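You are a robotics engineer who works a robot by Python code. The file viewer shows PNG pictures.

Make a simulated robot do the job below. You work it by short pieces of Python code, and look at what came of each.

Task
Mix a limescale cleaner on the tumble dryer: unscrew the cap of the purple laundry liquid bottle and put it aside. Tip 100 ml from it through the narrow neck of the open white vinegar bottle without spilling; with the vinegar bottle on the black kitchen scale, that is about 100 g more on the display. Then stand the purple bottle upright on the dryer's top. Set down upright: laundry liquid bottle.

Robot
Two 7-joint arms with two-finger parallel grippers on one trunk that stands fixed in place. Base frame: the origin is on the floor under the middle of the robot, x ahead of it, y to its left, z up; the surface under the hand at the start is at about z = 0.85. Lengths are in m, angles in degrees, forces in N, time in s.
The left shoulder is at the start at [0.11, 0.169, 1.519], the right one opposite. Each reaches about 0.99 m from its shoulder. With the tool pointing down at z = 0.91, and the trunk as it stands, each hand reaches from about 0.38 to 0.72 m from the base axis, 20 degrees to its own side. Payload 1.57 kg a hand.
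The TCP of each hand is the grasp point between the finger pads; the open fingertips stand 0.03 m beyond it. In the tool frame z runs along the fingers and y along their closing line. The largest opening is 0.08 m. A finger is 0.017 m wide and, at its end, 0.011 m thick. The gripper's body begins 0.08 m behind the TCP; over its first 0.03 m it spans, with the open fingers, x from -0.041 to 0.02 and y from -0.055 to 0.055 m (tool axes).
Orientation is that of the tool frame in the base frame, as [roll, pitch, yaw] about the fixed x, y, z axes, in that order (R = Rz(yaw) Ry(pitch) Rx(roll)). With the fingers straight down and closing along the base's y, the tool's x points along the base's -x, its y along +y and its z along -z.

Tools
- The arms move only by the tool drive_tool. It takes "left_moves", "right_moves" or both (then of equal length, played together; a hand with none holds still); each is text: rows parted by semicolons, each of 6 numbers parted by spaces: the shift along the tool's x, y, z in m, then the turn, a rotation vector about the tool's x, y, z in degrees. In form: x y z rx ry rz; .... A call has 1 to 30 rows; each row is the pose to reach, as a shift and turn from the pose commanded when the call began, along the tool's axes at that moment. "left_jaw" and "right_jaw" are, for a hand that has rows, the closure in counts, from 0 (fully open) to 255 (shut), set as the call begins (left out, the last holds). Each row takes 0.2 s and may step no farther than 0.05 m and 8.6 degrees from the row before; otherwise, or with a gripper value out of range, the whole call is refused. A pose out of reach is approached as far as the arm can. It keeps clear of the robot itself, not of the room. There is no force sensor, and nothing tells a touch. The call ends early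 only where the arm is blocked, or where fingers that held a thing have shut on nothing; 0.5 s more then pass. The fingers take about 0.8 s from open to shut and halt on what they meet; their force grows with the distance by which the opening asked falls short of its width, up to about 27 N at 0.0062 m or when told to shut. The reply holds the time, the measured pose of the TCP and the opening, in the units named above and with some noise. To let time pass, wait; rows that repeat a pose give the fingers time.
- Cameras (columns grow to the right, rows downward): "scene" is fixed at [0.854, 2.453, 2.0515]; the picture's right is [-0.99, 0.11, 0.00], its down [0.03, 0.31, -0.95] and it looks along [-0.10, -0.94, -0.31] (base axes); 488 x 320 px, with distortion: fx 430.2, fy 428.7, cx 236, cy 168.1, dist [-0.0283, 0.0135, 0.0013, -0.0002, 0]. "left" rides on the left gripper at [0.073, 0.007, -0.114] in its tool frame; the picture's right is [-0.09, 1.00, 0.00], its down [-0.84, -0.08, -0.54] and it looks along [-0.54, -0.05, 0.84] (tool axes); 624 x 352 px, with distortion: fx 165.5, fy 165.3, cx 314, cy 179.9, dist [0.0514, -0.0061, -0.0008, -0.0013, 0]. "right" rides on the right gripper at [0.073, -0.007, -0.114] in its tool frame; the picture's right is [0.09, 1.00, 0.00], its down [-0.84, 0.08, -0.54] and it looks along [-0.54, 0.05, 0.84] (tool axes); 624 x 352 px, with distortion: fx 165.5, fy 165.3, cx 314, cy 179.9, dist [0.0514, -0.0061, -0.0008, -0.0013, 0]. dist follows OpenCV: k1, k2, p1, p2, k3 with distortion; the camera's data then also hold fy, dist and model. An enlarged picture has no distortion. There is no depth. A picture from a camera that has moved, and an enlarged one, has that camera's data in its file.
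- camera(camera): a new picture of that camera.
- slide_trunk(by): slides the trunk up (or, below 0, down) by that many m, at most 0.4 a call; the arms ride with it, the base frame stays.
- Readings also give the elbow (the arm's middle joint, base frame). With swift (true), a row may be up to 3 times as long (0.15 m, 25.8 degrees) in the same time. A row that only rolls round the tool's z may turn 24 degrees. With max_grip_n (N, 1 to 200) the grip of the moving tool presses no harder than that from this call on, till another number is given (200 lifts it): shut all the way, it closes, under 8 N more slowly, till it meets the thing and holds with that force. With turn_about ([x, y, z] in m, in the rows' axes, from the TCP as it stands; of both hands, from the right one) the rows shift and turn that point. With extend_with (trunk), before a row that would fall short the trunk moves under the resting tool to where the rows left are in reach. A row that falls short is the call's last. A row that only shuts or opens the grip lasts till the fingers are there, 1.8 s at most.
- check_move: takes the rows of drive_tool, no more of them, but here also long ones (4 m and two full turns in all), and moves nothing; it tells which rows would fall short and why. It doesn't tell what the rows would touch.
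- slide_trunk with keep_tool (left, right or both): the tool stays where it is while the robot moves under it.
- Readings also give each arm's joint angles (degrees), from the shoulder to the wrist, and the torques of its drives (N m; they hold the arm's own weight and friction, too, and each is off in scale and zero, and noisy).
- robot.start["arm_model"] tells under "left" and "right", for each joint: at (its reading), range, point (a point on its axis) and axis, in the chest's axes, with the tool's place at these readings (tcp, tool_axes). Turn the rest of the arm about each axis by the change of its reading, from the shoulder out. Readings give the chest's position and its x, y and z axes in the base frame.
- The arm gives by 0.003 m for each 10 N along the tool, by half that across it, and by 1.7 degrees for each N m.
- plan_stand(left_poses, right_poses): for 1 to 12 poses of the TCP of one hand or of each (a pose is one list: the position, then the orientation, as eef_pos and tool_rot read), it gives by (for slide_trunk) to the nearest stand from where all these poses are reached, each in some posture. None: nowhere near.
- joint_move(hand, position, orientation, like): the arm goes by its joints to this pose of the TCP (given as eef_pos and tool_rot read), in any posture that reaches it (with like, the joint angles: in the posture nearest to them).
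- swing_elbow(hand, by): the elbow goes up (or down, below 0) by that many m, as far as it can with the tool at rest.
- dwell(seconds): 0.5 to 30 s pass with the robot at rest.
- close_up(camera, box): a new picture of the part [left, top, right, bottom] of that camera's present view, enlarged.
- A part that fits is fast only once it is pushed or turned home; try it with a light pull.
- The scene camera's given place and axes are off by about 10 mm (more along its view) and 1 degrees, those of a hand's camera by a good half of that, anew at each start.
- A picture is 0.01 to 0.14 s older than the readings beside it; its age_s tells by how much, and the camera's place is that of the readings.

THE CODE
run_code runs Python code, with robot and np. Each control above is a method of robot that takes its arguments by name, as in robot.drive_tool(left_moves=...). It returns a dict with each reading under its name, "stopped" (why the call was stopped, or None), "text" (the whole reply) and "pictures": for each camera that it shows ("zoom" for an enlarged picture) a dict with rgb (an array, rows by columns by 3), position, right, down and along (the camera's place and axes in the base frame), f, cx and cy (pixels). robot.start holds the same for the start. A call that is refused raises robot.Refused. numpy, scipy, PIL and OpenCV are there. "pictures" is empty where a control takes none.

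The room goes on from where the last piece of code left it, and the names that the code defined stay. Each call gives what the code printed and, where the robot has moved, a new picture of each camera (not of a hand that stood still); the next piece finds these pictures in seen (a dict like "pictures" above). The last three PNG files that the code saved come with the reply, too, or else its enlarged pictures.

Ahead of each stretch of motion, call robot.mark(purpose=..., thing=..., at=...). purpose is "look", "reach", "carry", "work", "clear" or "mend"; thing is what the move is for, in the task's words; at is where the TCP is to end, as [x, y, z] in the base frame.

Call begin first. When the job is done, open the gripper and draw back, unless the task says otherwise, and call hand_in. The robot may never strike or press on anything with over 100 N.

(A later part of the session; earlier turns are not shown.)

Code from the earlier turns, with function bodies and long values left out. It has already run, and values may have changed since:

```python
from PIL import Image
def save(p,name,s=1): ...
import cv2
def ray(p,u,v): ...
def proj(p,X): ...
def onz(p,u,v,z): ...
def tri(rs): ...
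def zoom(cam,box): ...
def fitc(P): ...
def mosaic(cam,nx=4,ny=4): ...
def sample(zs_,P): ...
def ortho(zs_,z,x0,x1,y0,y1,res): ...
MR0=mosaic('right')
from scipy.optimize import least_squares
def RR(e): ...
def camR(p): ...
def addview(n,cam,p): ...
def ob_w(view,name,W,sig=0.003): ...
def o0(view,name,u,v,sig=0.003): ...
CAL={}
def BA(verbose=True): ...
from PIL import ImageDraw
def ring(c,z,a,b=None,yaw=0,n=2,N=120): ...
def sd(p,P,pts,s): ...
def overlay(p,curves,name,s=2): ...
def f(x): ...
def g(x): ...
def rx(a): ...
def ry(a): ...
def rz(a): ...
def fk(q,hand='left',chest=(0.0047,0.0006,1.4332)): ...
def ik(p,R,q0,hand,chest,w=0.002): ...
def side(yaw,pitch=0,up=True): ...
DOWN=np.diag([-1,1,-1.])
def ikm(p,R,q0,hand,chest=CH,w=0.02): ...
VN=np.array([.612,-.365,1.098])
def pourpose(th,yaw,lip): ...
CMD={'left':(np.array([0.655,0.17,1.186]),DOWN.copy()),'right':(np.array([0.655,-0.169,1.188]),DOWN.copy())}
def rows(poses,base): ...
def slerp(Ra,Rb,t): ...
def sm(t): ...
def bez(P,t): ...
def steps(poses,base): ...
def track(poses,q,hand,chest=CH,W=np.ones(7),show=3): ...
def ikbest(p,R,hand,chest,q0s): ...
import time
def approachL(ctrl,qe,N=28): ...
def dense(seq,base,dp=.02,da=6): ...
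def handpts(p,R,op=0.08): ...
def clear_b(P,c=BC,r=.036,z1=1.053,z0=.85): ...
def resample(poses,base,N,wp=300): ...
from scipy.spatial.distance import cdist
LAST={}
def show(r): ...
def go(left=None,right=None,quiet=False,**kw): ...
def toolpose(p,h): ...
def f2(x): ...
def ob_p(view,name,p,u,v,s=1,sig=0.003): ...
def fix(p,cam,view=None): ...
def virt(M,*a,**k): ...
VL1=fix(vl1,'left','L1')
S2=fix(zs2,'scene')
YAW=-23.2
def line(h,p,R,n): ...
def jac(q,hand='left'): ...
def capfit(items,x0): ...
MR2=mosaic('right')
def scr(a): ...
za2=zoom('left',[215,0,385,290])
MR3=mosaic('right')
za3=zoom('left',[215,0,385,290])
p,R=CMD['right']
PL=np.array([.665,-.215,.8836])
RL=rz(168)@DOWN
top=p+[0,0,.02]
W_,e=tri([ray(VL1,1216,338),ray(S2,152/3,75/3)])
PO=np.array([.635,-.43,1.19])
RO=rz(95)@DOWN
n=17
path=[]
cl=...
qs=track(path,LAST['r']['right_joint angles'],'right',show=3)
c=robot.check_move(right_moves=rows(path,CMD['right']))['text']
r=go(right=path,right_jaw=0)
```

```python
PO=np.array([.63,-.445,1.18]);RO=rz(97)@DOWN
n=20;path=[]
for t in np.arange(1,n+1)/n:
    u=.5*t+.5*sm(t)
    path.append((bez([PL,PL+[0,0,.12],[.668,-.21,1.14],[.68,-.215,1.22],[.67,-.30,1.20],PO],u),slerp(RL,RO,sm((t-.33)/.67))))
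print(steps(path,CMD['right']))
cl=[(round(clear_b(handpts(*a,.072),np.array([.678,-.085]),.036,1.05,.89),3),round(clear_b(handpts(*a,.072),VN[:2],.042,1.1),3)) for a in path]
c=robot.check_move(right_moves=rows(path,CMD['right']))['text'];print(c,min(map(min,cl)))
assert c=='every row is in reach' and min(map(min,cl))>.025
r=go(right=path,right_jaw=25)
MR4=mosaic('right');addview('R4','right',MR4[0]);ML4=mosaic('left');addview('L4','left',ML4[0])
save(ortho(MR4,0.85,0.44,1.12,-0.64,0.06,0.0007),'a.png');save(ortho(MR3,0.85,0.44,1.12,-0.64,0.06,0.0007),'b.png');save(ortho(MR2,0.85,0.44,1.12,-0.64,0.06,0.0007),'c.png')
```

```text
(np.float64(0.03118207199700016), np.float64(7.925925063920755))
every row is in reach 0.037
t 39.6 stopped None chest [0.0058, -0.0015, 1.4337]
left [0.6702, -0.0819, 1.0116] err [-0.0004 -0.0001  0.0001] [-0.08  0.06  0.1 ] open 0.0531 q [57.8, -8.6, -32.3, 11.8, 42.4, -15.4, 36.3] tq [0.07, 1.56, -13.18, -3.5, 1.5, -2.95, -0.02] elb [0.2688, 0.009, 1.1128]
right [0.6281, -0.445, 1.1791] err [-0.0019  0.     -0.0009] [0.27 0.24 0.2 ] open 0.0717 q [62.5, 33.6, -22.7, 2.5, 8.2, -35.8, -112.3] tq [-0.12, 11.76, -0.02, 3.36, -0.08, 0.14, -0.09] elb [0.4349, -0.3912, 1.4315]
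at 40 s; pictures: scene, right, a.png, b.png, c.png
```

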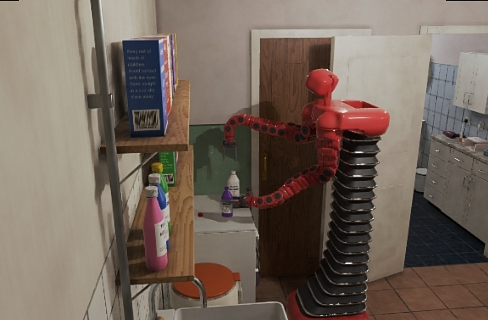

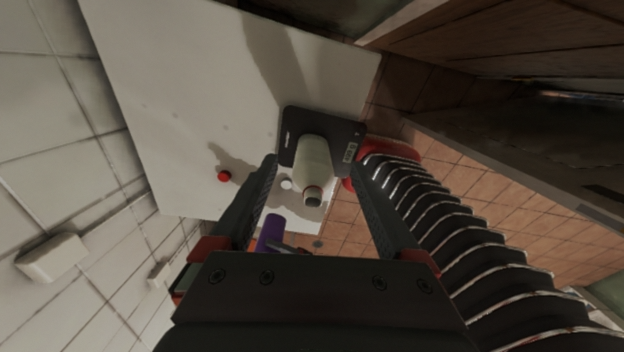

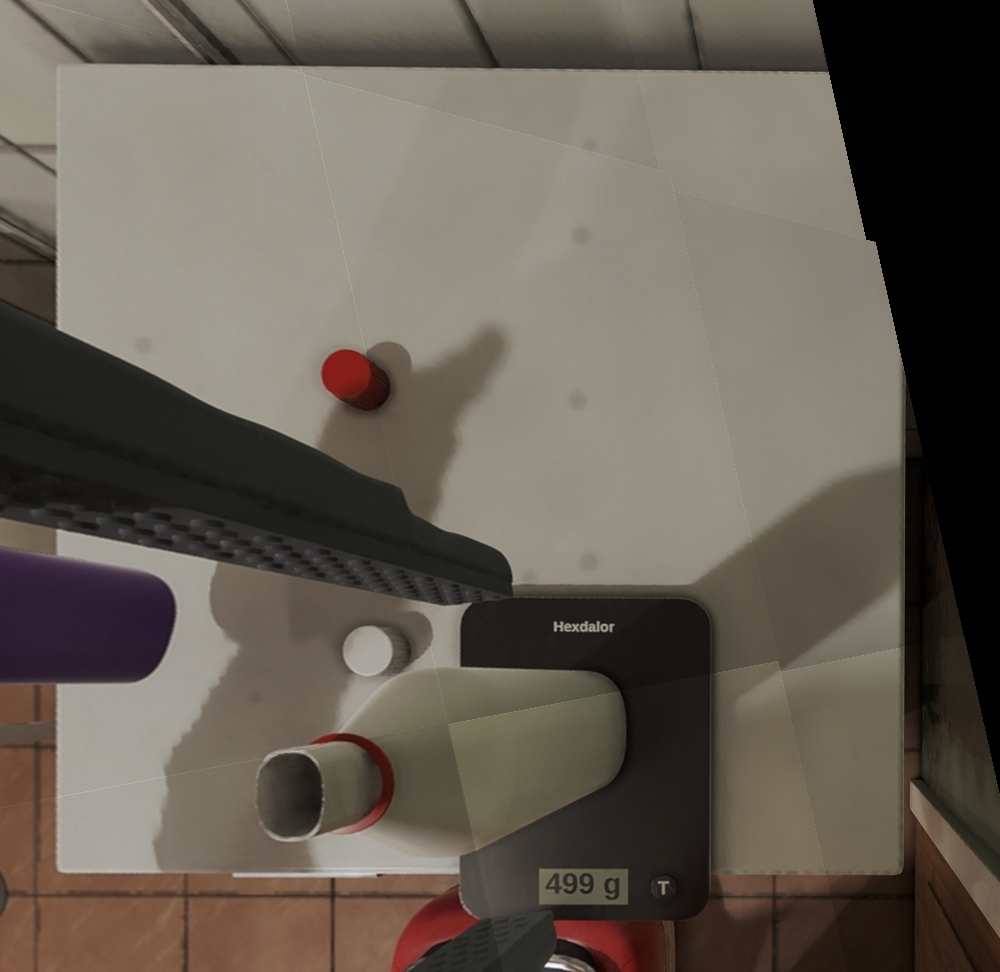

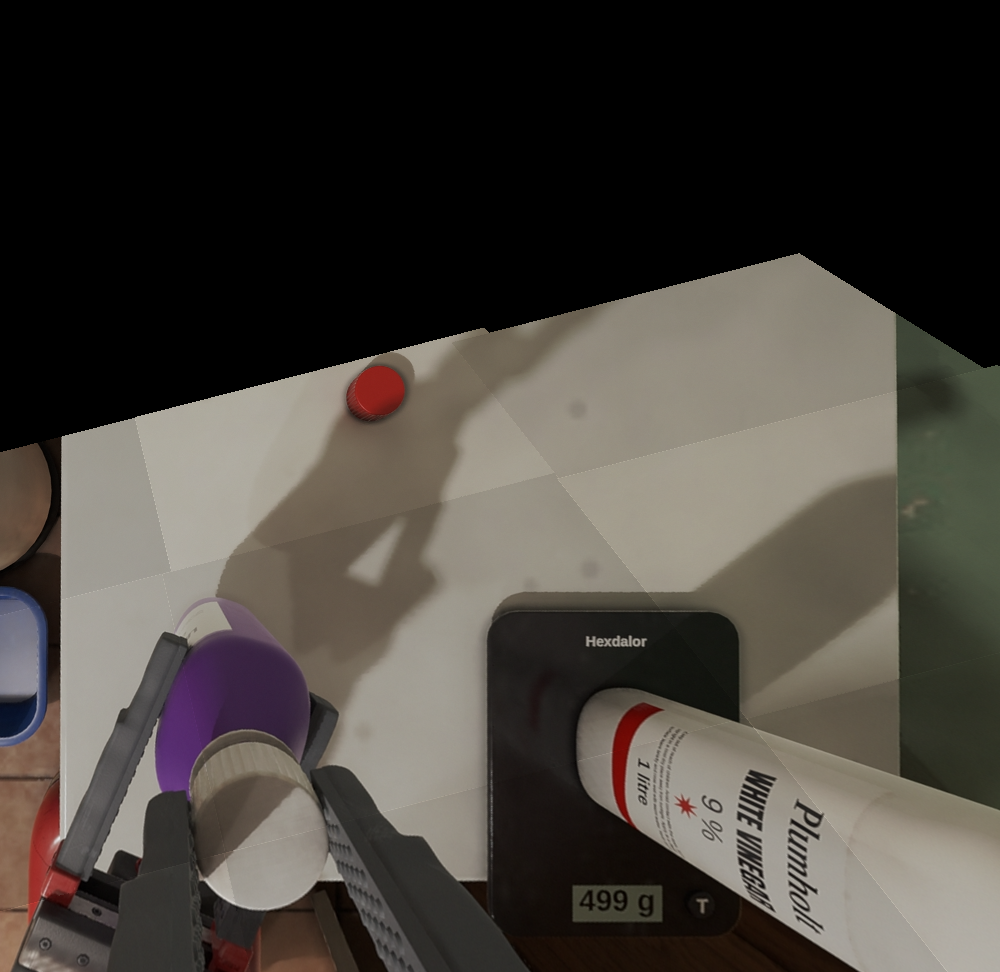

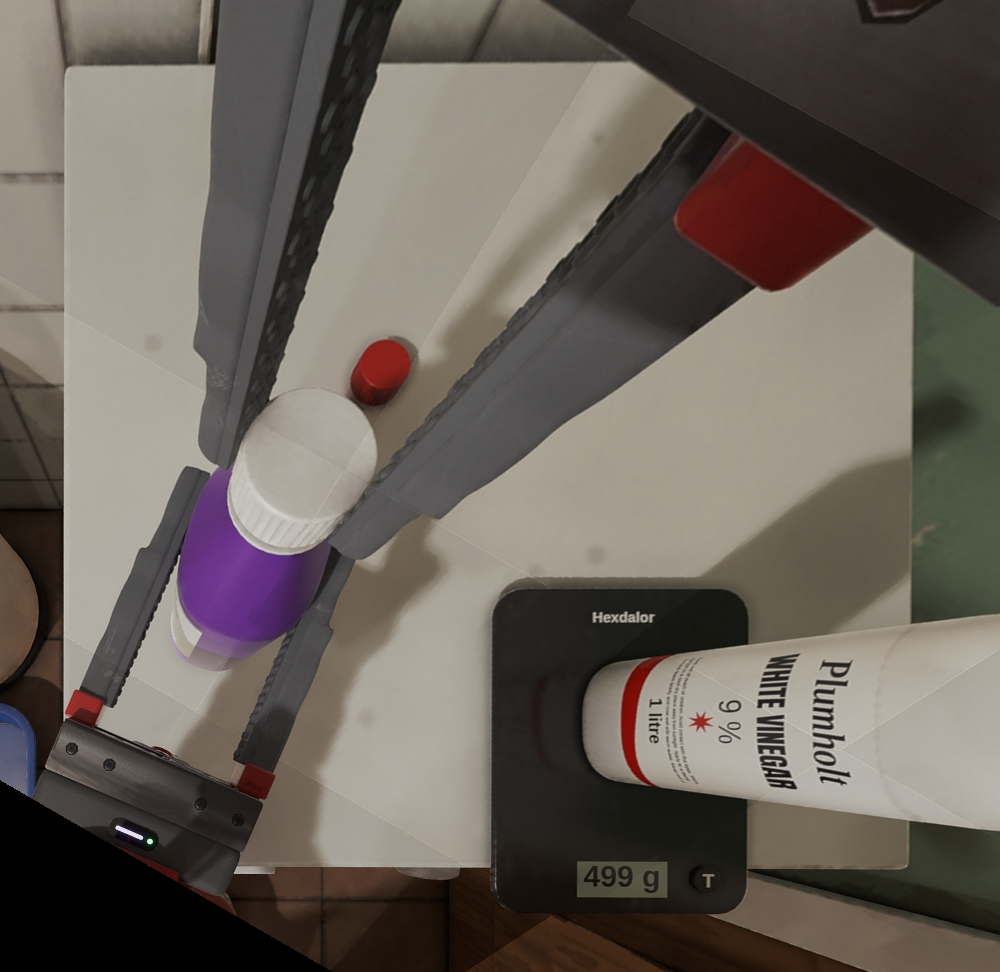

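```python
for n,(u,v) in dict(g_s1=(143,345),g_s2=(589,561),g_s3=(529,576),g_s4=(578,401),g_s5=(581,235),g_s6=(590,145),g_fl=(58,65),g_nl=(57,873),g_nr=(902,874),red=(346,374),d_tl=(539,869),d_tr=(628,869),d_bl=(539,904),d_br=(628,905),hex=(583.5,627),T=(663,888)).items(): o0('R4',n,u,v,.002)
for n,(u,v) in dict(g_s2=(590,569),g_s3=(531,585),g_s4=(577,409),red=(381,390),d_tl=(572,885),d_tr=(662,886),d_bl=(573,921),d_br=(663,922),hex=(616,642),T=(702,906),star=(686,805)).items(): o0('R3',n,u,v,.002)
for n,(u,v) in dict(g_s1=(154,342),g_s2=(596,554),g_s3=(536,570),g_s6=(600,137),g_fl=(65,67),g_nr=(908,869),red=(386,364),d_tl=(577,861),d_tr=(667,862),d_bl=(577,897),d_br=(667,898),hex=(623,618),T=(708,881),star=(700,722)).items(): o0('R2',n,u,v,.002)
PT=BA()
for v,x in CAL['V'].items(): print(v,np.degrees(x[:3]),x[3:])
print(PT['star'],PT['d_tl'],PT['d_br'],PT['g_s1'])
def orthoN(M,view,z):
    im=ortho([fix(m,'right',view) for m in M],z,.585,.635,-.385,-.335,.05/350).copy()[:350,:350]
    im=np.ascontiguousarray(im);cv2.drawMarker(im,(175,175),(0,255,0),cv2.MARKER_CROSS,14,1);return im
save(np.vstack([np.hstack([orthoN(M,v,z) for M,v in ((MR0,'R0'),(MR2,'R2'),(MR3,'R3'),(MR4,'R4'))]) for z in (1.099,1.102)]),'a.png')
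zs6=zoom('scene',[212,160,258,200]);save(zs6,'b.png',3)
```

```text
cost 19.63875290253707 F [-0.0002  0.0006 -0.0004 -0.0001]
left [-0.5528 -0.4833 -0.2938] [ 0.0025 -0.0033  0.0136]
right [ 0.3991  0.3903 -0.1294] [-0.0017 -0.0002 -0.0054]
scene [-0.1159 -0.6979  0.3446] [-0.0037 -0.0054  0.0024]
R0 [ 0.0567  0.0779 -0.0373] [ 0.     -0.0001  0.0001]
L0 [ 0.0023 -0.0181  0.0285] [ 0.0002 -0.0001 -0.    ]
R1 [ 0.045   0.0545 -0.0151] [ 0.0001 -0.0001  0.0001]
L1 [-0.0158  0.0357  0.005 ] [0.0002 0.0001 0.0002]
R2 [-0.011  -0.086   0.0184] [-0.0001  0.0001 -0.0004]
R3 [-0.0124  0.0184  0.0388] [ 0.      0.0001 -0.0001]
R4 [-0.069  -0.0587 -0.0103] [-0.0001  0.0001 -0.    ]
L4 [-0. -0.  0.] [0. 0. 0.]
[ 0.6111 -0.3294  0.9497] [ 0.5168 -0.33    0.8685] [ 0.4927 -0.3903  0.8685] [ 0.8781 -0.0437  0.85  ]
at 40 s; pictures: a.png, b.png
```

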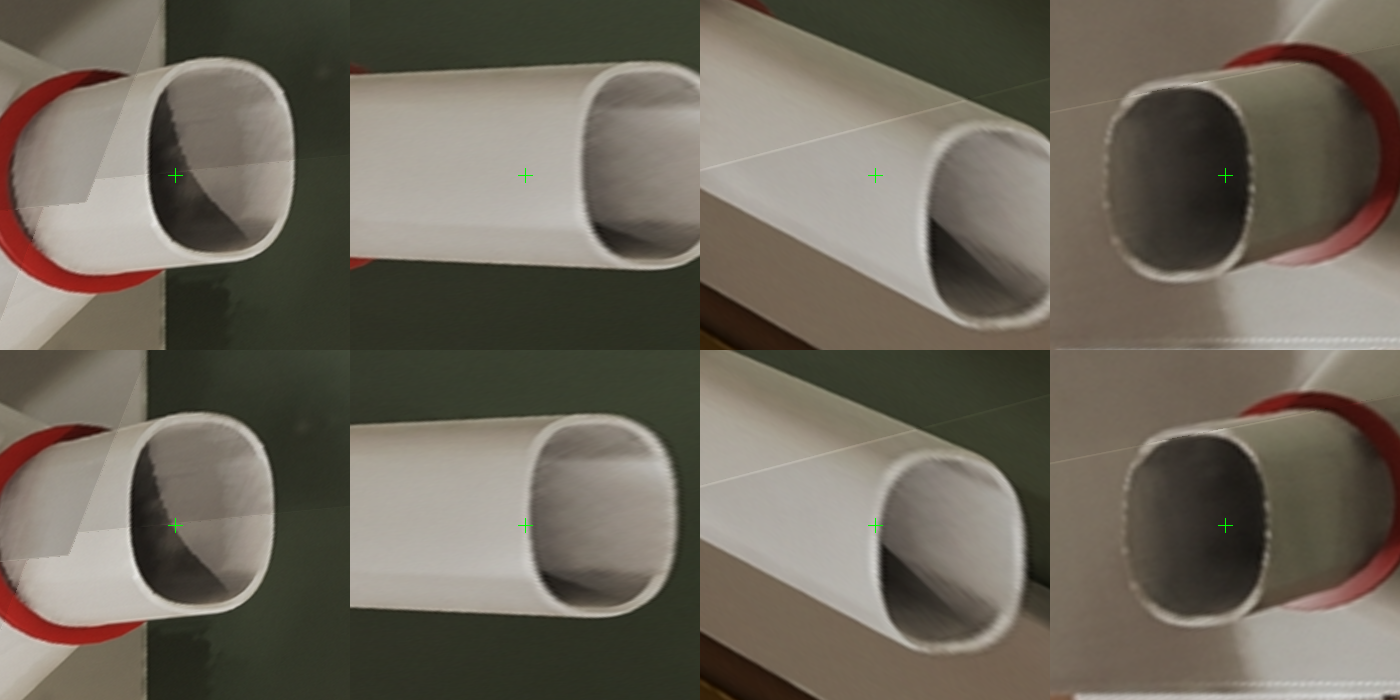

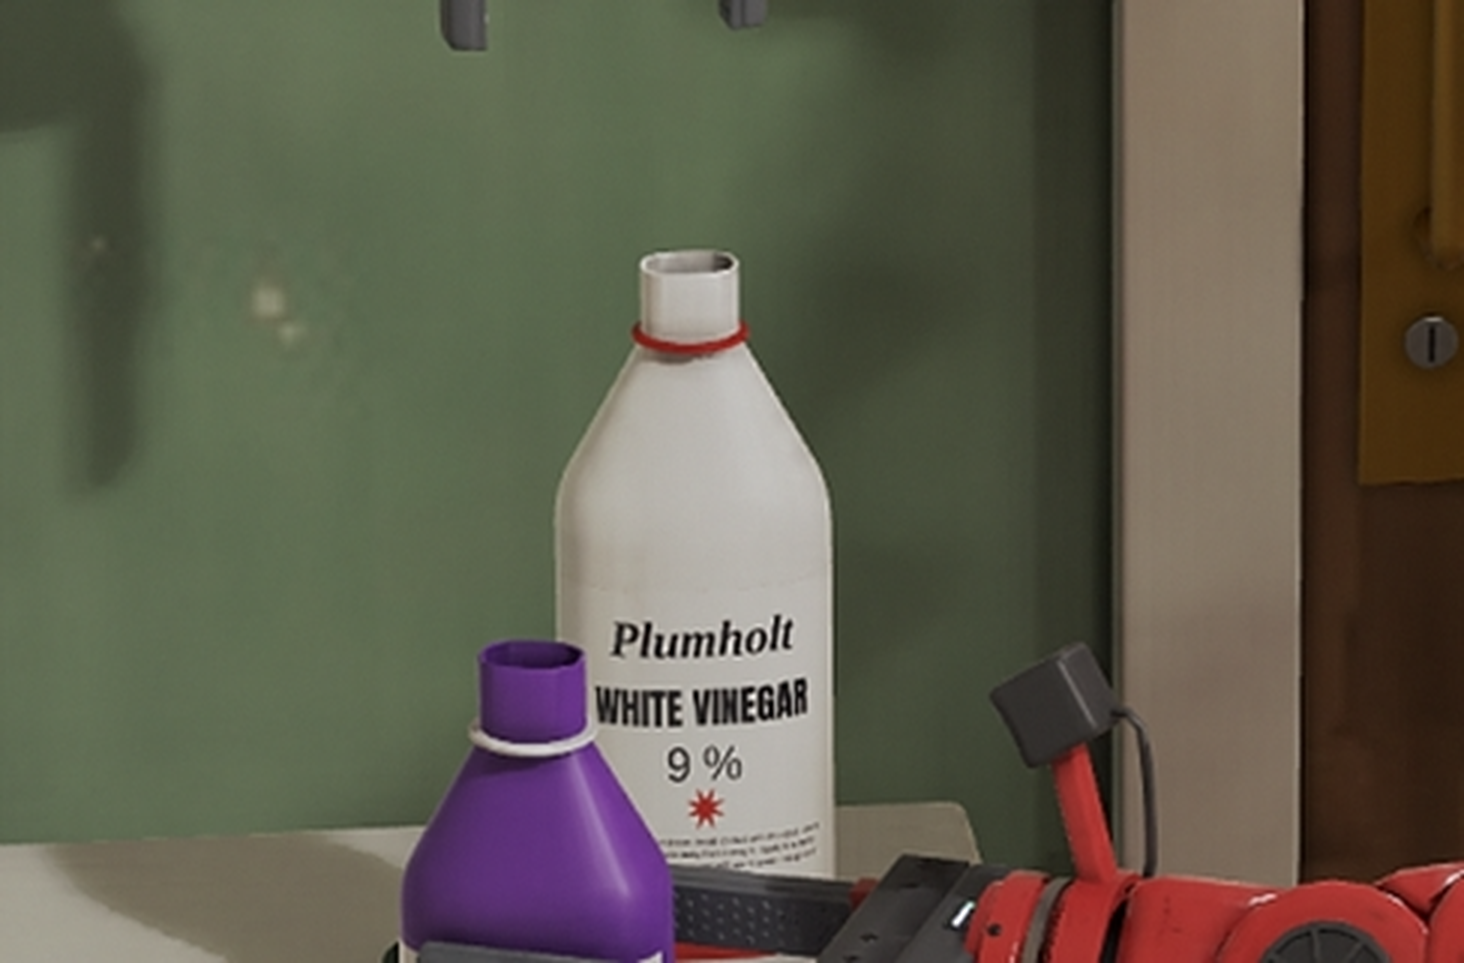

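```python
VN=np.array([.611,-.3597,1.1067])
print('scene check',proj(fix(zs6,'scene'),VN)*3+1)
zm=zoom('left',[225,0,375,110]);ZM=fix(zm,'left');pt,Rt=toolpose(zm,'left')
def mouth(x,y,z,a=.0137,b=.0104,N=120):
    r_=ring((z,y),0,a,b,0,2.7,N);return np.c_[np.full(N,x),r_[:,1],r_[:,0]]
def fm(v):
    x,y,z,a,b=v*1e-3
    P=pt+np.r_[mouth(x,y,z,a-.0004,b-.0004),mouth(x-.0005,y,z,a,b),mouth(x-.02,y,z-.0003,a,b)]@Rt.T
    return np.r_[sd(ZM,P,[(456,250),(478,380),(501,510),(737,215),(746,360),(756,490),(520,206),(600,193),(680,189)],2),sd(fix(zs6,'scene'),P,[(478,680),(586,680),(530,641)],3)*.5,(v[2]-8.2)/.3]
s=least_squares(fm,[80,-.7,8.2,13.7,10.4],jac=lambda y:np.stack([(fm(y+.05*e)-fm(y-.05*e))/.1 for e in np.eye(5)],1));print(s.x,s.fun.round(1));MO=s.x*1e-3
# volume against tilt
hs=np.arange(.0015,.197,.001);sc=np.interp(hs,[0,.128,.138,.174,.2],[1,1,.93,.39,.39])
gy,gz=np.meshgrid(np.arange(-.027,.027,.0005)+.00025,np.arange(-.036,.036,.001)+.0005)
VOX=np.concatenate([np.c_[np.full(m.sum(),h),gy[m]] for h,k in zip(hs,sc) for m in [(abs(gy/(k*.0267-.001))**2.7+abs(gz/(k*.0355-.001))**2.7)<1]])
def vol(th,head=0):
    c,s_=np.cos(np.radians(th)),np.sin(np.radians(th));return ((VOX[:,0]*c-VOX[:,1]*s_)<(.197*c-.0094*s_+head)).sum()*.0005
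print({t:round(vol(t)) for t in (0,40,50,55,60,65,70,73,76,79,82,85,88,91,94,97,100)})
import glob,PIL;from PIL import ImageFont
print(PIL.__version__)
for n in ('LiberationSans-Bold.ttf','Arimo-Bold.ttf','DejaVuSans-Bold.ttf','FreeSansBold.ttf','arialbd.ttf'):
    try: ImageFont.truetype(n,20);print('font',n)
    except Exception as e: pass
t0=time.time();zd=zoom('right',[292,135,372,215]);print(time.time()-t0,zd['f']);save(zd,'a.png',2)
t0=time.time();zd2=zoom('scene',[225,168,265,210]);print(time.time()-t0,zd2['f']);save(zd2,'b.png',2)
```

```text
scene check [[690.2546 260.6532]]
[81.1069  0.1504  8.1833 14.107  10.3248] [-0.6 -0.3  0.9  0.6  0.6 -1.3  1.  -1.  -0.2  0.   0.2  1.5 -0.1]
{0: 474, 40: 471, 50: 469, 55: 468, 60: 466, 65: 458, 70: 441, 73: 426, 76: 402, 79: 365, 82: 306, 85: 240, 88: 174, 91: 109, 94: 50, 97: 16, 100: 4}
12.3.0
0.9089322090148926 725.7
0.6363956928253174 3276.3
at 40 s; pictures: a.png, b.png
```

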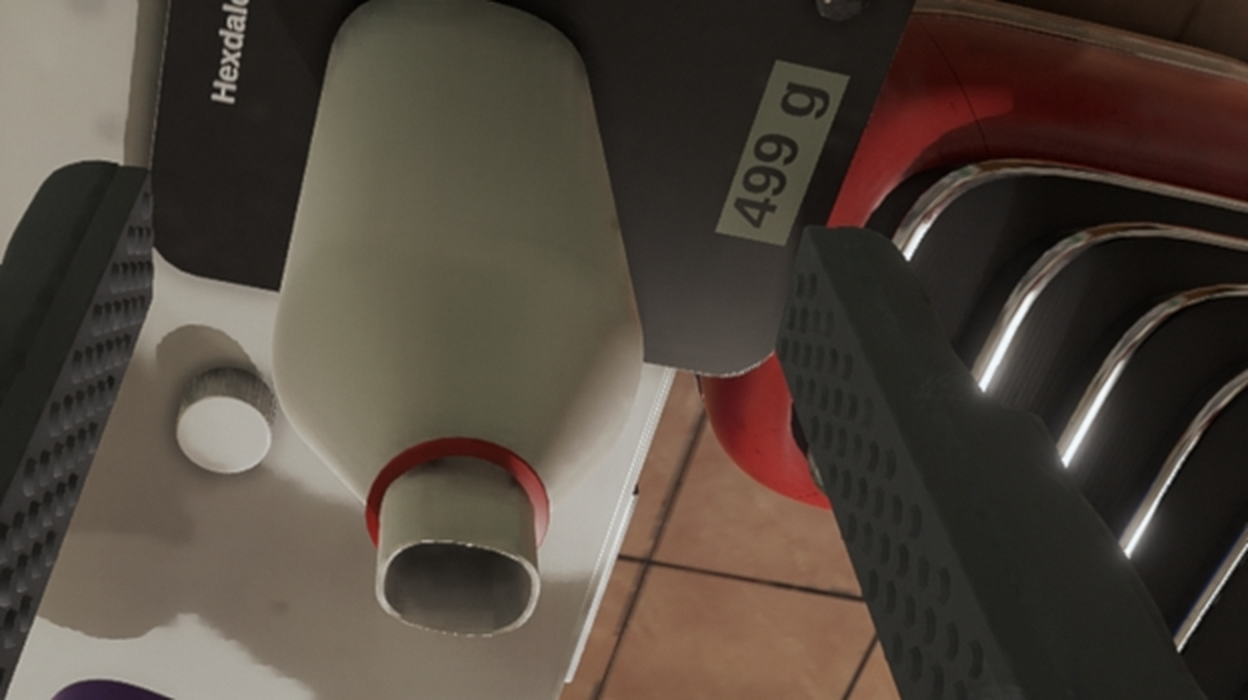

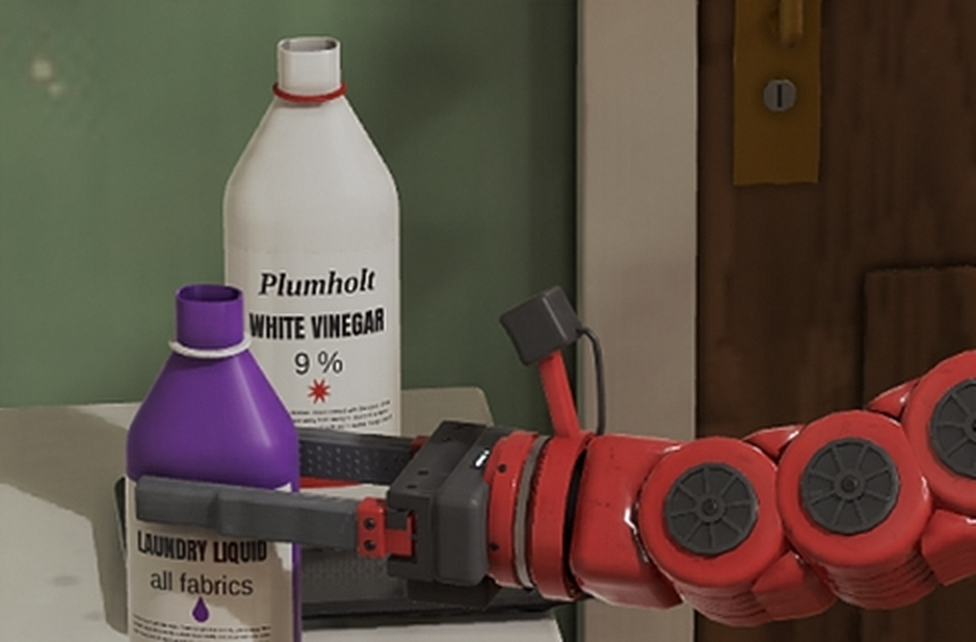

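```python
LIP=np.array([.0811,.0103,.0082])
def pp(th,yaw,back=.004,h=.005,off=np.zeros(3)):
    d=np.array([np.sin(np.radians(yaw)),-np.cos(np.radians(yaw)),0]);R=side(yaw)@rz(th)
    return VN-back*d+[0,0,h]+off-R@LIP,R
def bottlepts(p,R):
    P=[]
    for h_,k in ((0,1),(.06,1),(.128,1),(.14,.9),(.16,.6),(.174,.5),(.185,.39),(.197,.39)):
        P.append(mouth(h_-.116,0,.008,k*.0355,max(k*.0267,.017 if h_==.174 else 0),24))
    return p+np.concatenate(P)@R.T
VP=np.concatenate([ring(VN,z,.0395*k,.0305*k,0,2.7,40) for z in np.arange(.87,1.107,.004).tolist()+[1.1067] for k in [np.interp(z,[1.03,1.045,1.08],[1,.92,.36])]])
def carry(yaw,n=22,th1=60):
    p0,R0=CMD['left'];l0=p0+R0@LIP;p1,R1_=pp(th1,yaw,.004,.014);l1=p1+R1_@LIP;o=[]
    d=np.array([np.sin(np.radians(yaw)),-np.cos(np.radians(yaw)),0])
    for t in np.arange(1,n+1)/n:
        l=bez([l0,l0+[0,-.05,.04],l1-.08*d+[0,0,.02],l1],sm(t));R=side(YAW+(yaw-YAW)*sm(t*1.2))@rz(th1*sm((t-.1)/.9));o.append((l-R@LIP,R))
    return o
for y in (-35,-40,-45,-50):
    cp=carry(y);sq=[pp(t,y) for t in (75,85,98)]
    print(y,steps(cp,CMD['left']),'clear',min(cdist(bottlepts(*a),VP).min() for a in cp).round(4),[cdist(bottlepts(*a),VP).min().round(4) for a in sq],min(cdist(handpts(*a,.054),VP).min() for a in cp+sq).round(3),min(cdist(np.r_[handpts(*a,.054),bottlepts(*a)],handpts(*CMD['right'])).min() for a in cp+sq).round(3))
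    print(robot.check_move(left_moves=rows(cp+sq,CMD['left']))['text'])
    _=track(cp+dense(sq,cp[-1],da=4),LAST['r']['left_joint angles'],'left',show=4)
```

```text
-35 (np.float64(0.017372160726745113), np.float64(4.613864006658697)) clear 0.0078 [np.float64(0.0031), np.float64(0.0049), np.float64(0.0067)] 0.023 0.084
every row is in reach
0 [ 0.6707 -0.0828  1.0122] [ 59.  -8. -32.  11.  43. -15.  36.] 0.0 [0.275  0.0093 1.1131]
4 [ 0.6723 -0.1019  1.0263] [ 56.  -8. -33.  11.  41. -14.  34.] 0.0 [0.2765 0.0058 1.1207]
8 [ 0.676  -0.1466  1.0489] [ 55.  -7. -35.   9.  41. -12.  20.] 0.0 [0.2838 0.0006 1.1315]
12 [ 0.6741 -0.211   1.0698] [ 65.  -9. -34.   4.  38. -10.  -8.] 0.001 [ 0.2962 -0.0132  1.1439]
16 [ 0.6625 -0.2654  1.0834] [ 74. -13. -32.   2.  29.  -9. -30.] 0.0 [ 0.2966 -0.0438  1.1571]
20 [ 0.6505 -0.289   1.0888] [ 74. -15. -32.   3.  25. -10. -42.] 0.0 [ 0.2882 -0.0663  1.1688]
24 [ 0.6522 -0.2865  1.0978] [ 72. -15. -33.   4.  22. -10. -51.] 0.0 [ 0.2877 -0.0671  1.1763]
28 [ 0.6534 -0.2848  1.1149] [ 69. -16. -36.   4.  19.  -9. -61.] 0.0 [ 0.2855 -0.0673  1.1879]
32 [ 0.6518 -0.2871  1.1332] [  68.   -6.  -36.   -4.  101.   -5. -133.] 0.023 [ 0.306  -0.0164  1.1637]
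-40 (np.float64(0.017883358271995244), np.float64(4.703485269598967)) clear 0.0075 [np.float64(0.0029), np.float64(0.0047), np.float64(0.0066)] 0.022 0.083
every row is in reach
0 [ 0.6707 -0.0828  1.0122] [ 59.  -8. -32.  11.  43. -15.  36.] 0.0 [0.2751 0.0094 1.1131]
4 [ 0.6728 -0.1021  1.0263] [ 56.  -8. -33.  11.  40. -14.  36.] 0.0 [0.278  0.0091 1.1193]
8 [ 0.6789 -0.1481  1.0489] [ 55.  -6. -34.   8.  40. -12.  24.] 0.0 [0.2906 0.0112 1.1276]
12 [ 0.6802 -0.2147  1.0698] [ 72.  -7. -33.   1.  35.  -9.  -4.] 0.001 [0.3141 0.0089 1.1372]
16 [ 0.6696 -0.2699  1.0834] [ 83. -12. -30.  -1.  20.  -8. -22.] 0.0 [ 0.3177 -0.0211  1.1467]
20 [ 0.6565 -0.2927  1.0888] [ 80. -14. -31.   1.  17.  -9. -32.] 0.0 [ 0.3063 -0.046   1.1586]
24 [ 0.6585 -0.2904  1.0978] [ 78. -14. -32.   2.  14.  -9. -41.] 0.0 [ 0.3057 -0.0472  1.166 ]
28 [ 0.6598 -0.2888  1.1149] [ 74. -14. -34.   2.  11.  -9. -50.] 0.0 [ 0.3038 -0.0472  1.1769]
32 [ 0.658  -0.2909  1.1332] [ 71. -10. -36.  -1.  29.  -5. -69.] 0.008 [ 0.3088 -0.0264  1.1723]
-45 (np.float64(0.018497323832529187), np.float64(4.82180212459336)) clear 0.0074 [np.float64(0.0028), np.float64(0.0046), np.float64(0.0065)] 0.022 0.083
every row is in reach
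0 [ 0.6707 -0.0828  1.0122] [ 59.  -8. -32.  11.  43. -15.  36.] 0.0 [0.2751 0.0096 1.113 ]
4 [ 0.6733 -0.1023  1.0263] [ 55.  -7. -33.  11.  40. -15.  37.] 0.0 [0.2796 0.0123 1.118 ]
8 [ 0.6816 -0.1499  1.0489] [ 55.  -4. -34.   8.  40. -12.  27.] 0.0 [0.2983 0.0224 1.1243]
12 [ 0.6859 -0.2189  1.0698] [ 85.  -8. -31.  -2.  21.  -9.   1.] 0.001 [0.3321 0.0255 1.1323]
16 [ 0.6763 -0.275   1.0834] [ 94. -13. -27.  -2.   1.  -9. -11.] 0.0 [ 0.3373 -0.0108  1.1438]
20 [ 0.6622 -0.2969  1.0888] [ 88. -14. -29.  -1.   2.  -9. -22.] 0.0 [ 0.3258 -0.0316  1.1534]
24 [ 0.6643 -0.2948  1.0978] [ 86. -13. -30.  -1.   1.  -9. -31.] 0.0 [ 0.3259 -0.0309  1.1591]
28 [ 0.6658 -0.2933  1.1149] [ 83. -13. -32.  -1.  -0.  -9. -40.] 0.0 [ 0.3254 -0.0277  1.1673]
32 [ 0.6638 -0.2953  1.1332] [ 78. -12. -35.  -1.  -1.  -8. -48.] 0.0 [ 0.3227 -0.0264  1.1765]
-50 (np.float64(0.019200871703944203), np.float64(4.966764259447223)) clear 0.0072 [np.float64(0.0026), np.float64(0.0045), np.float64(0.0064)] 0.021 0.082
every row is in reach
0 [ 0.6707 -0.0827  1.0122] [ 59.  -8. -32.  11.  43. -15.  36.] 0.0 [0.2752 0.0097 1.1129]
4 [ 0.6738 -0.1025  1.0263] [ 55.  -7. -33.  11.  40. -15.  38.] 0.0 [0.2812 0.0156 1.1167]
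8 [ 0.6843 -0.1518  1.0489] [ 56.  -3. -33.   7.  40. -12.  29.] 0.0 [0.307  0.0348 1.1216]
12 [ 0.6913 -0.2234  1.0698] [ 95. -11. -29.  -2.   1. -11.  11.] 0.001 [0.3457 0.0251 1.1344]
16 [ 0.6824 -0.2806  1.0834] [103. -15. -25.  -2. -18. -12.  -2.] 0.0 [ 0.3564 -0.0102  1.1488]
20 [ 0.6675 -0.3016  1.0888] [104. -13. -23.  -4. -16.  -9. -12.] 0.0 [ 0.3488 -0.011   1.1405]
24 [ 0.6698 -0.2997  1.0978] [104. -13. -24.  -5. -18.  -8. -20.] 0.0 [ 0.351  -0.0059  1.1419]
28 [ 0.6714 -0.2983  1.1149] [104. -12. -25.  -7. -21.  -7. -27.] 0.0 [0.3534 0.0008 1.1467]
32 [ 0.6692 -0.3001  1.1332] [102. -12. -27.  -8. -26.  -6. -32.] 0.0 [0.354  0.0055 1.153 ]
at 40 s; pictures: scene
```

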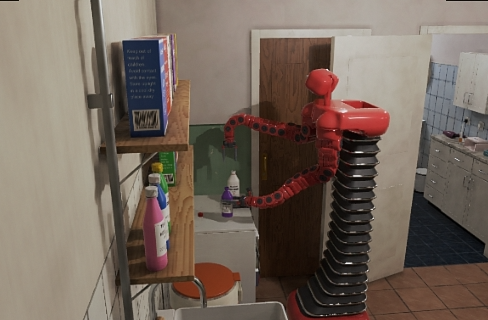

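```python
PY=-45;cp=carry(PY,22,60)
robot.mark(purpose='carry',thing='purple laundry liquid bottle',at=cp[-1][0].tolist())
r=go(left=cp,left_jaw=255)
LB=[250,0,410,100];RB=[285,135,372,225]
def look(tag=''):
    zl=zoom('left',LB);zr=zoom('right',RB);pt,Rt=toolpose(zl,'left')
    cur=[pt+mouth(.0811,0,.0082,.0141,.0103)@Rt.T,ring(VN,VN[2],.0137,.010,0,2.7)]
    print('lip-VN',pt+Rt@LIP-VN,'tilt',np.degrees(np.arccos(Rt[2,0])))
    overlay(fix(zl,'left'),cur,'a.png');overlay(fix(zr,'right'),cur,'b.png');return zl,zr
zl,zr=look();zs7=zoom('scene',[205,150,275,210]);save(zs7,'c.png',3)
```

```text
t 45.2 stopped None chest [0.0054, -0.0035, 1.434]
left [0.6609, -0.297, 1.0882] err [-0.0004  0.0008 -0.0009] [ 0.12  0.12 -0.  ] open 0.0531 q [85.0, -12.7, -29.9, -0.8, 5.4, -9.1, -21.9] tq [0.0, -14.66, -12.23, -12.32, 0.84, -2.82, -0.22] elb [0.3222, -0.0269, 1.1515]
right [0.6283, -0.4447, 1.1799] err [-0.0017  0.0003 -0.0001] [0.17 0.22 0.2 ] open 0.0717 q [62.6, 33.6, -22.8, 2.5, 8.2, -35.9, -112.2] tq [-0.71, 11.88, -0.03, 3.41, -0.01, 0.08, -0.11] elb [0.4349, -0.3912, 1.4315]
lip-VN [0.0029 0.0049 0.014 ] tilt 60.16936927153064
at 45 s; pictures: scene, left, a.png, b.png, c.png
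```

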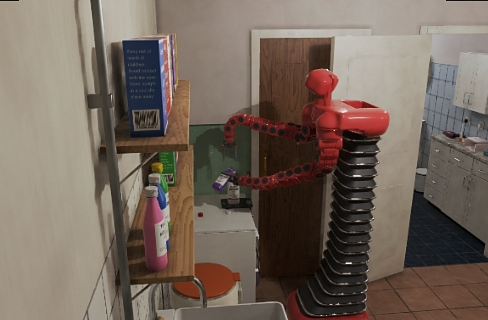

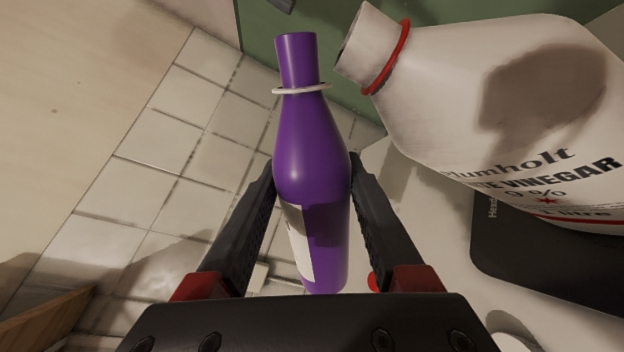

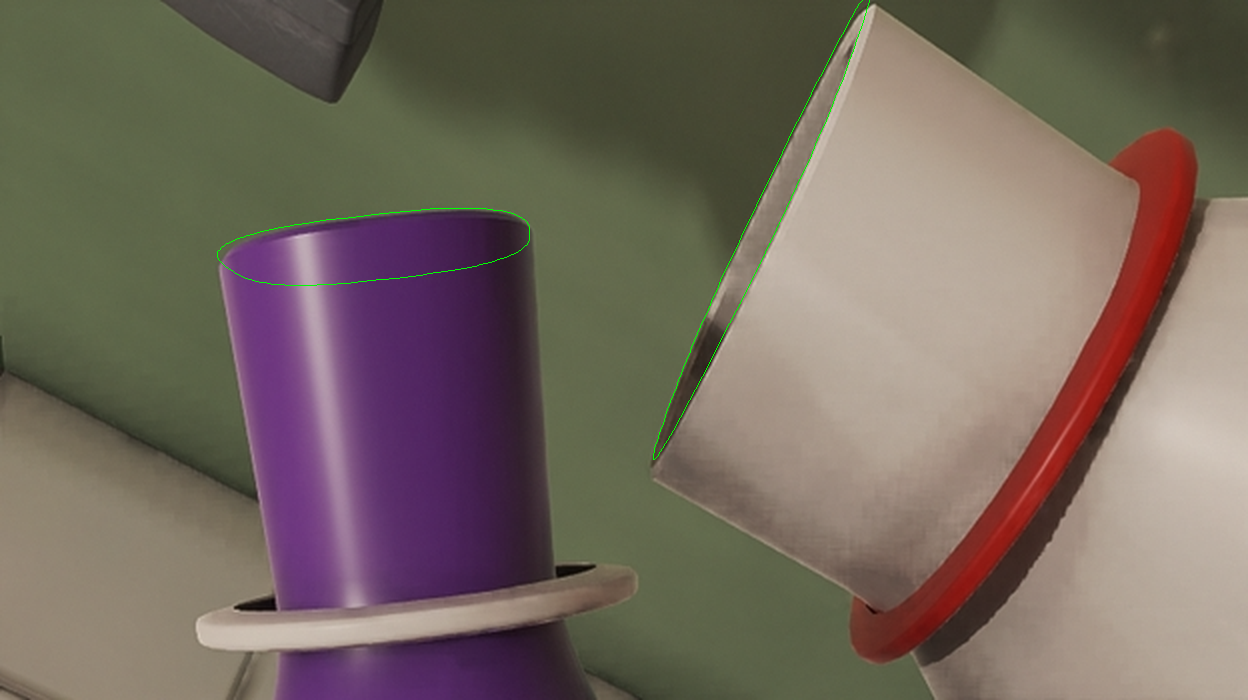

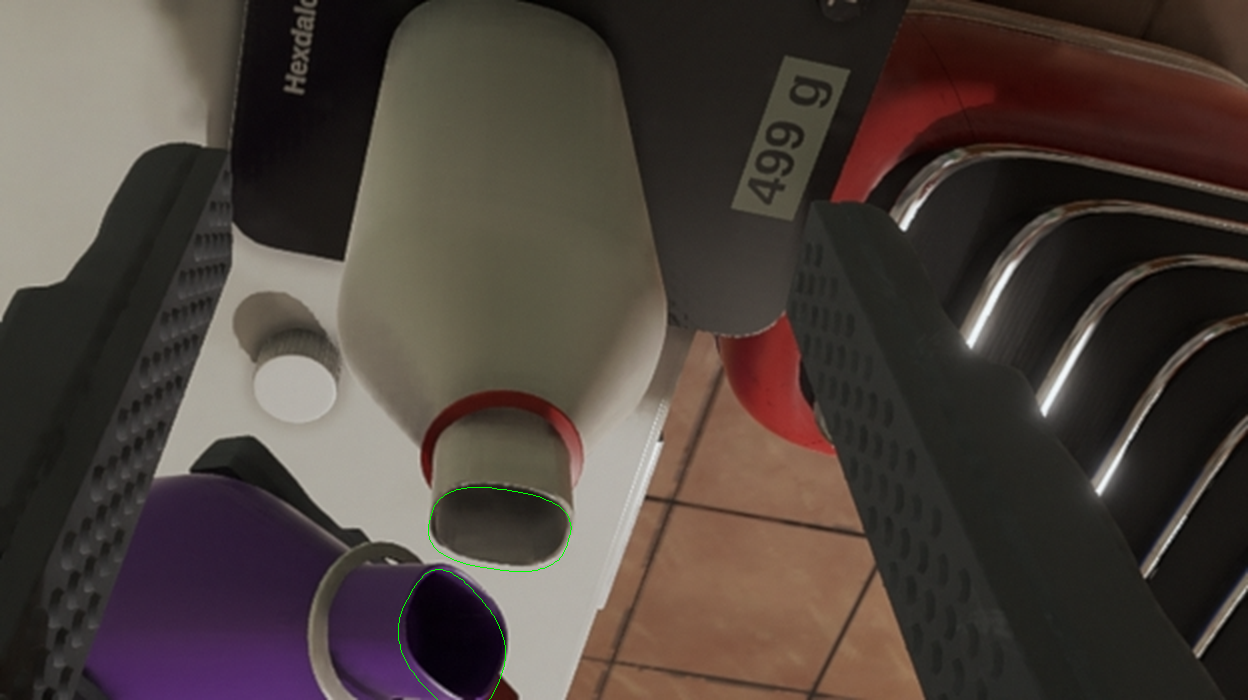

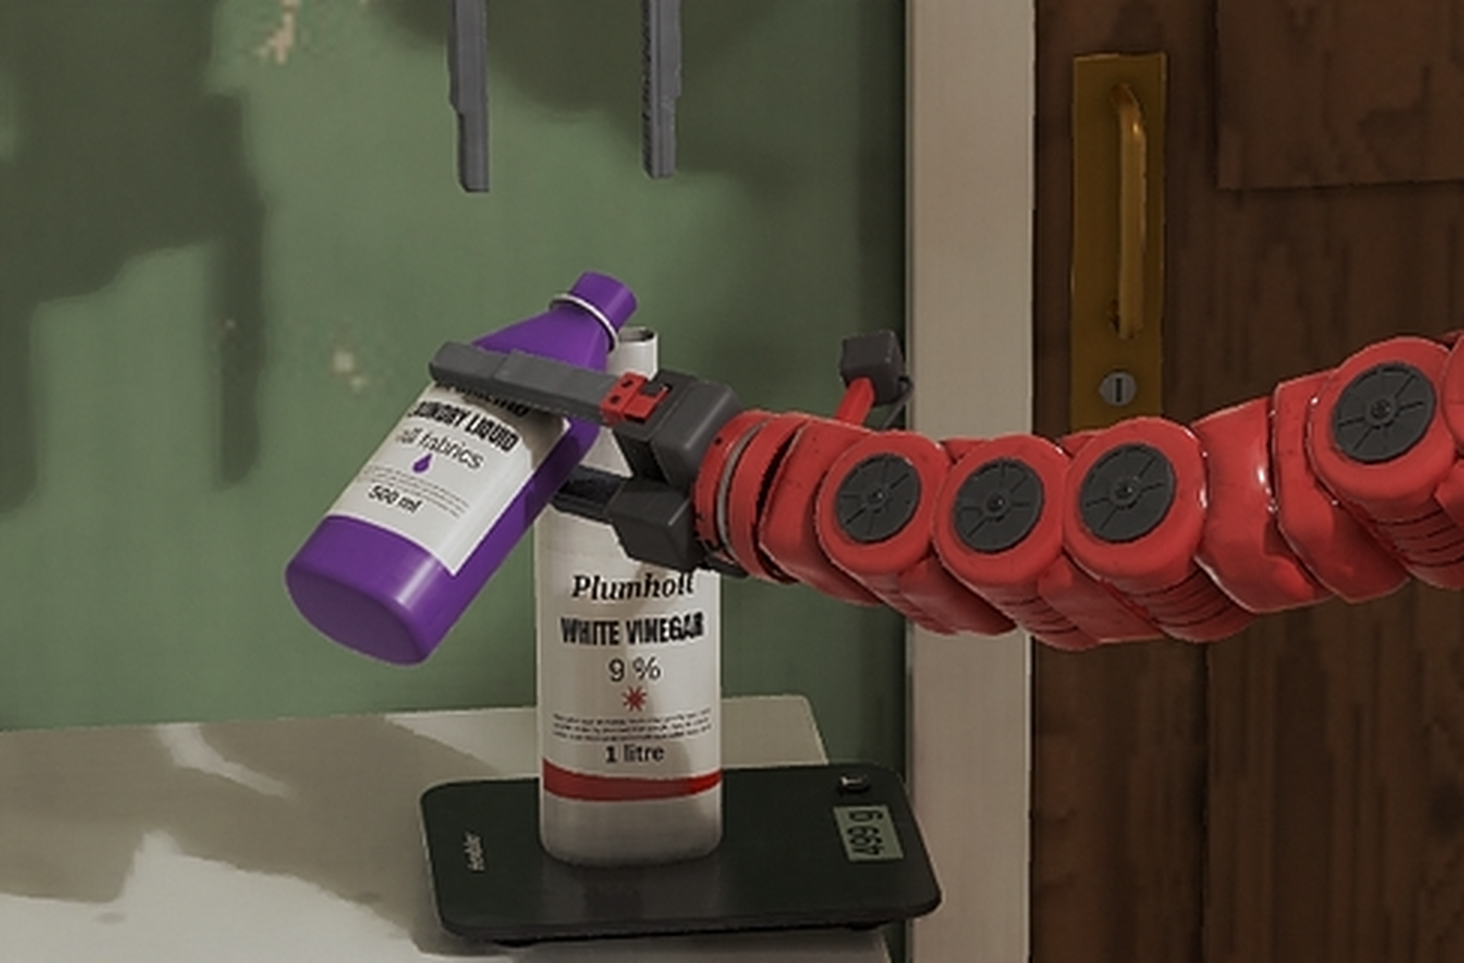

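```python
HD=cv2.getPerspectiveTransform(np.float32([[731,209],[786,56],[850,70],[795,221]])/2-.25,np.float32([[0,0],[240,0],[240,96],[0,96]]))
def disp(zr): return cv2.warpPerspective(np.asarray(zr['rgb']),HD,(240,96),flags=cv2.INTER_CUBIC)
def norm(g):
    m=g>.5;ys,xs=np.where(m);g=g[ys.min():ys.max()+1,xs.min():xs.max()+1]
    g=cv2.GaussianBlur(cv2.resize(g.astype(np.float32),(24,36),interpolation=cv2.INTER_AREA),(0,0),1.0);g=g-g.mean();return g/np.linalg.norm(g)
def glyphs(im):
    g=im.astype(np.float32).mean(2)[8:88,8:232];bg=np.percentile(g,75);fg=np.percentile(g,4);k=np.clip((bg-g)/(bg-fg),0,1)
    col=k.sum(0);cuts=[2]+[c-5+int(np.argmin(col[c-5:c+6])) for c in (52,94)]+[144]
    return [norm(k[:,a:b]) for a,b in zip(cuts,cuts[1:])]
TM={d:[] for d in range(10)}
ft=ImageFont.load_default(120)
for d in range(10):
    for sw in (3,4):
        im=Image.new('L',(140,170));ImageDraw.Draw(im).text((20,10),str(d),font=ft,fill=255,stroke_width=sw);TM[d].append(norm(np.array(im)/255.))
im=Image.new('L',(140,170));ImageDraw.Draw(im).polygon([(13,151),(13,130),(48,130),(48,34),(14,55),(14,33),(49,10),(76,10),(76,130),(108,130),(108,151)],fill=255);TM[1]=[norm(np.array(im)/255.)]
def scores(im): return np.array([[max(float((g*t).sum()) for t in TM[d]) for d in range(10)] for g in glyphs(im)])
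D0=disp(zr);print(scores(D0).round(2))
G0=glyphs(D0)
def read(im,lo=490,hi=650):
    S=scores(im);c=[(S[0,v//100]+S[1,v//10%10]+S[2,v%10],v) for v in range(lo,hi+1)];s_,v=max(c)
    return v,round(min(S[0,v//100],S[1,v//10%10],S[2,v%10]),2)
print(read(D0))
sheet=np.hstack([TM[d][0] for d in range(10)]+G0);sheet=((sheet-sheet.min())/np.ptp(sheet)*255)
save(sheet,'a.png',3);save(D0,'b.png',2)
```

```text
[[ 0.12 -0.17 -0.11  0.11  0.87  0.07  0.21 -0.1   0.19  0.05]
 [ 0.7  -0.18  0.32  0.61 -0.12  0.42  0.51 -0.06  0.61  0.89]
 [ 0.7  -0.21  0.31  0.61 -0.15  0.44  0.53 -0.06  0.64  0.91]]
(499, np.float64(0.87))
at 45 s; pictures: a.png, b.png
```

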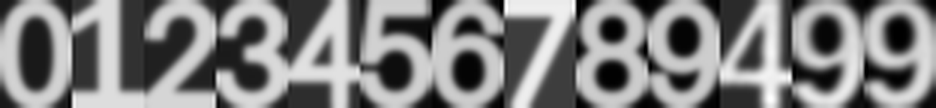

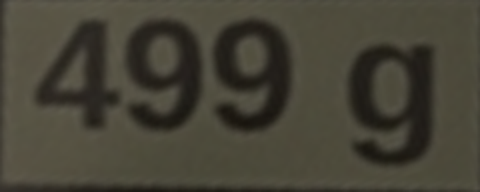

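```python
BACK=.003
def P_(th): return pp(th,PY,BACK,float(np.interp(th,[60,70,76,82],[.014,.0085,.0066,.0056])))
LOG=[];LB=[270,0,380,75]
def sense(th,t):
    zr=zoom('right',RB);zl=zoom('left',LB);D=disp(zr)
    try: v,c=read(D)
    except Exception: v,c=-1,0
    pt,Rt=toolpose(zl,'left');lip=pt+Rt@LIP;d=np.array([np.sin(np.radians(PY)),-np.cos(np.radians(PY)),0])
    uv=proj(fix(zl,'left'),[lip+k*d-[0,0,.003] for k in np.linspace(-.001,.007,30)]).round().astype(int)
    uv=uv[(uv[:,1]>=0)&(uv[:,0]<624)];px=np.asarray(zl['rgb'])[uv[:,1],uv[:,0]].astype(float)
    odd=int(((px[:,1]-px[:,2]<4)|(px[:,1]<px[:,0]-6)|(px.mean(1)>135)).sum())
    LOG.append(dict(th=th,t=t,v=v,c=c,D=D,zl=zl,zr=zr,odd=odd));print(t,round(th,2),v,c,'odd',odd,(lip-VN).round(4));return LOG[-1]
def sheet(L,name):
    cells=[np.vstack([cv2.resize(np.asarray(l['zl']['rgb']),(360,202),interpolation=cv2.INTER_AREA),np.hstack([cv2.resize(np.clip(l['D']*2.,0,255).astype(np.uint8),(240,120)),np.asarray(l['zr']['rgb'])[225:345,185:305]])]) for l in L]
    while len(cells)%4: cells.append(cells[0]*0)
    save(np.vstack([np.hstack(cells[i:i+4]) for i in range(0,len(cells),4)]),name)
robot.mark(purpose='work',thing='purple laundry liquid bottle',at=P_(86)[0].tolist())
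r=go(left=[P_(t) for t in (61.5,64,66.5,68.5,70,71)],quiet=True);TH=71;l=sense(TH,r['clock'])
while l['v']==499 and l['c']>.75 and l['odd']<3 and TH<88 and not r['stopped']:
    TH+=1.5 if TH<74 else 1.0
    r=go(left=[P_(TH)],quiet=True);l=sense(TH,r['clock'])
sheet(LOG[-8:],'c.png');save(l['zl'],'a.png',2);save(l['zr'],'b.png',2)
```

```text
46.9 71 499 0.88 odd 0 [0.0018 0.0023 0.0091]
47.5 72.5 499 0.87 odd 0 [0.0022 0.003  0.0085]
48.1 74.0 499 0.87 odd 0 [0.0035 0.0031 0.0085]
49.0 75.0 499 0.88 odd 0 [0.0018 0.0029 0.0068]
49.6 76.0 499 0.87 odd 0 [0.0016 0.0041 0.0068]
50.4 77.0 499 0.87 odd 0 [0.0022 0.0027 0.006 ]
50.9 78.0 499 0.87 odd 0 [0.0034 0.0024 0.0072]
51.7 79.0 499 0.88 odd 0 [0.0017 0.0024 0.0059]
52.6 80.0 499 0.88 odd 0 [0.0026 0.002  0.0059]
53.1 81.0 499 0.88 odd 0 [0.003  0.0026 0.0066]
54.0 82.0 499 0.88 odd 0 [0.0029 0.0035 0.0047]
54.9 83.0 499 0.87 odd 0 [0.0025 0.003  0.0074]
55.7 84.0 499 0.86 odd 0 [0.0017 0.0021 0.0065]
56.6 85.0 499 0.88 odd 4 [0.0026 0.0023 0.0029]
at 57 s; pictures: scene, left, c.png, a.png, b.png
```

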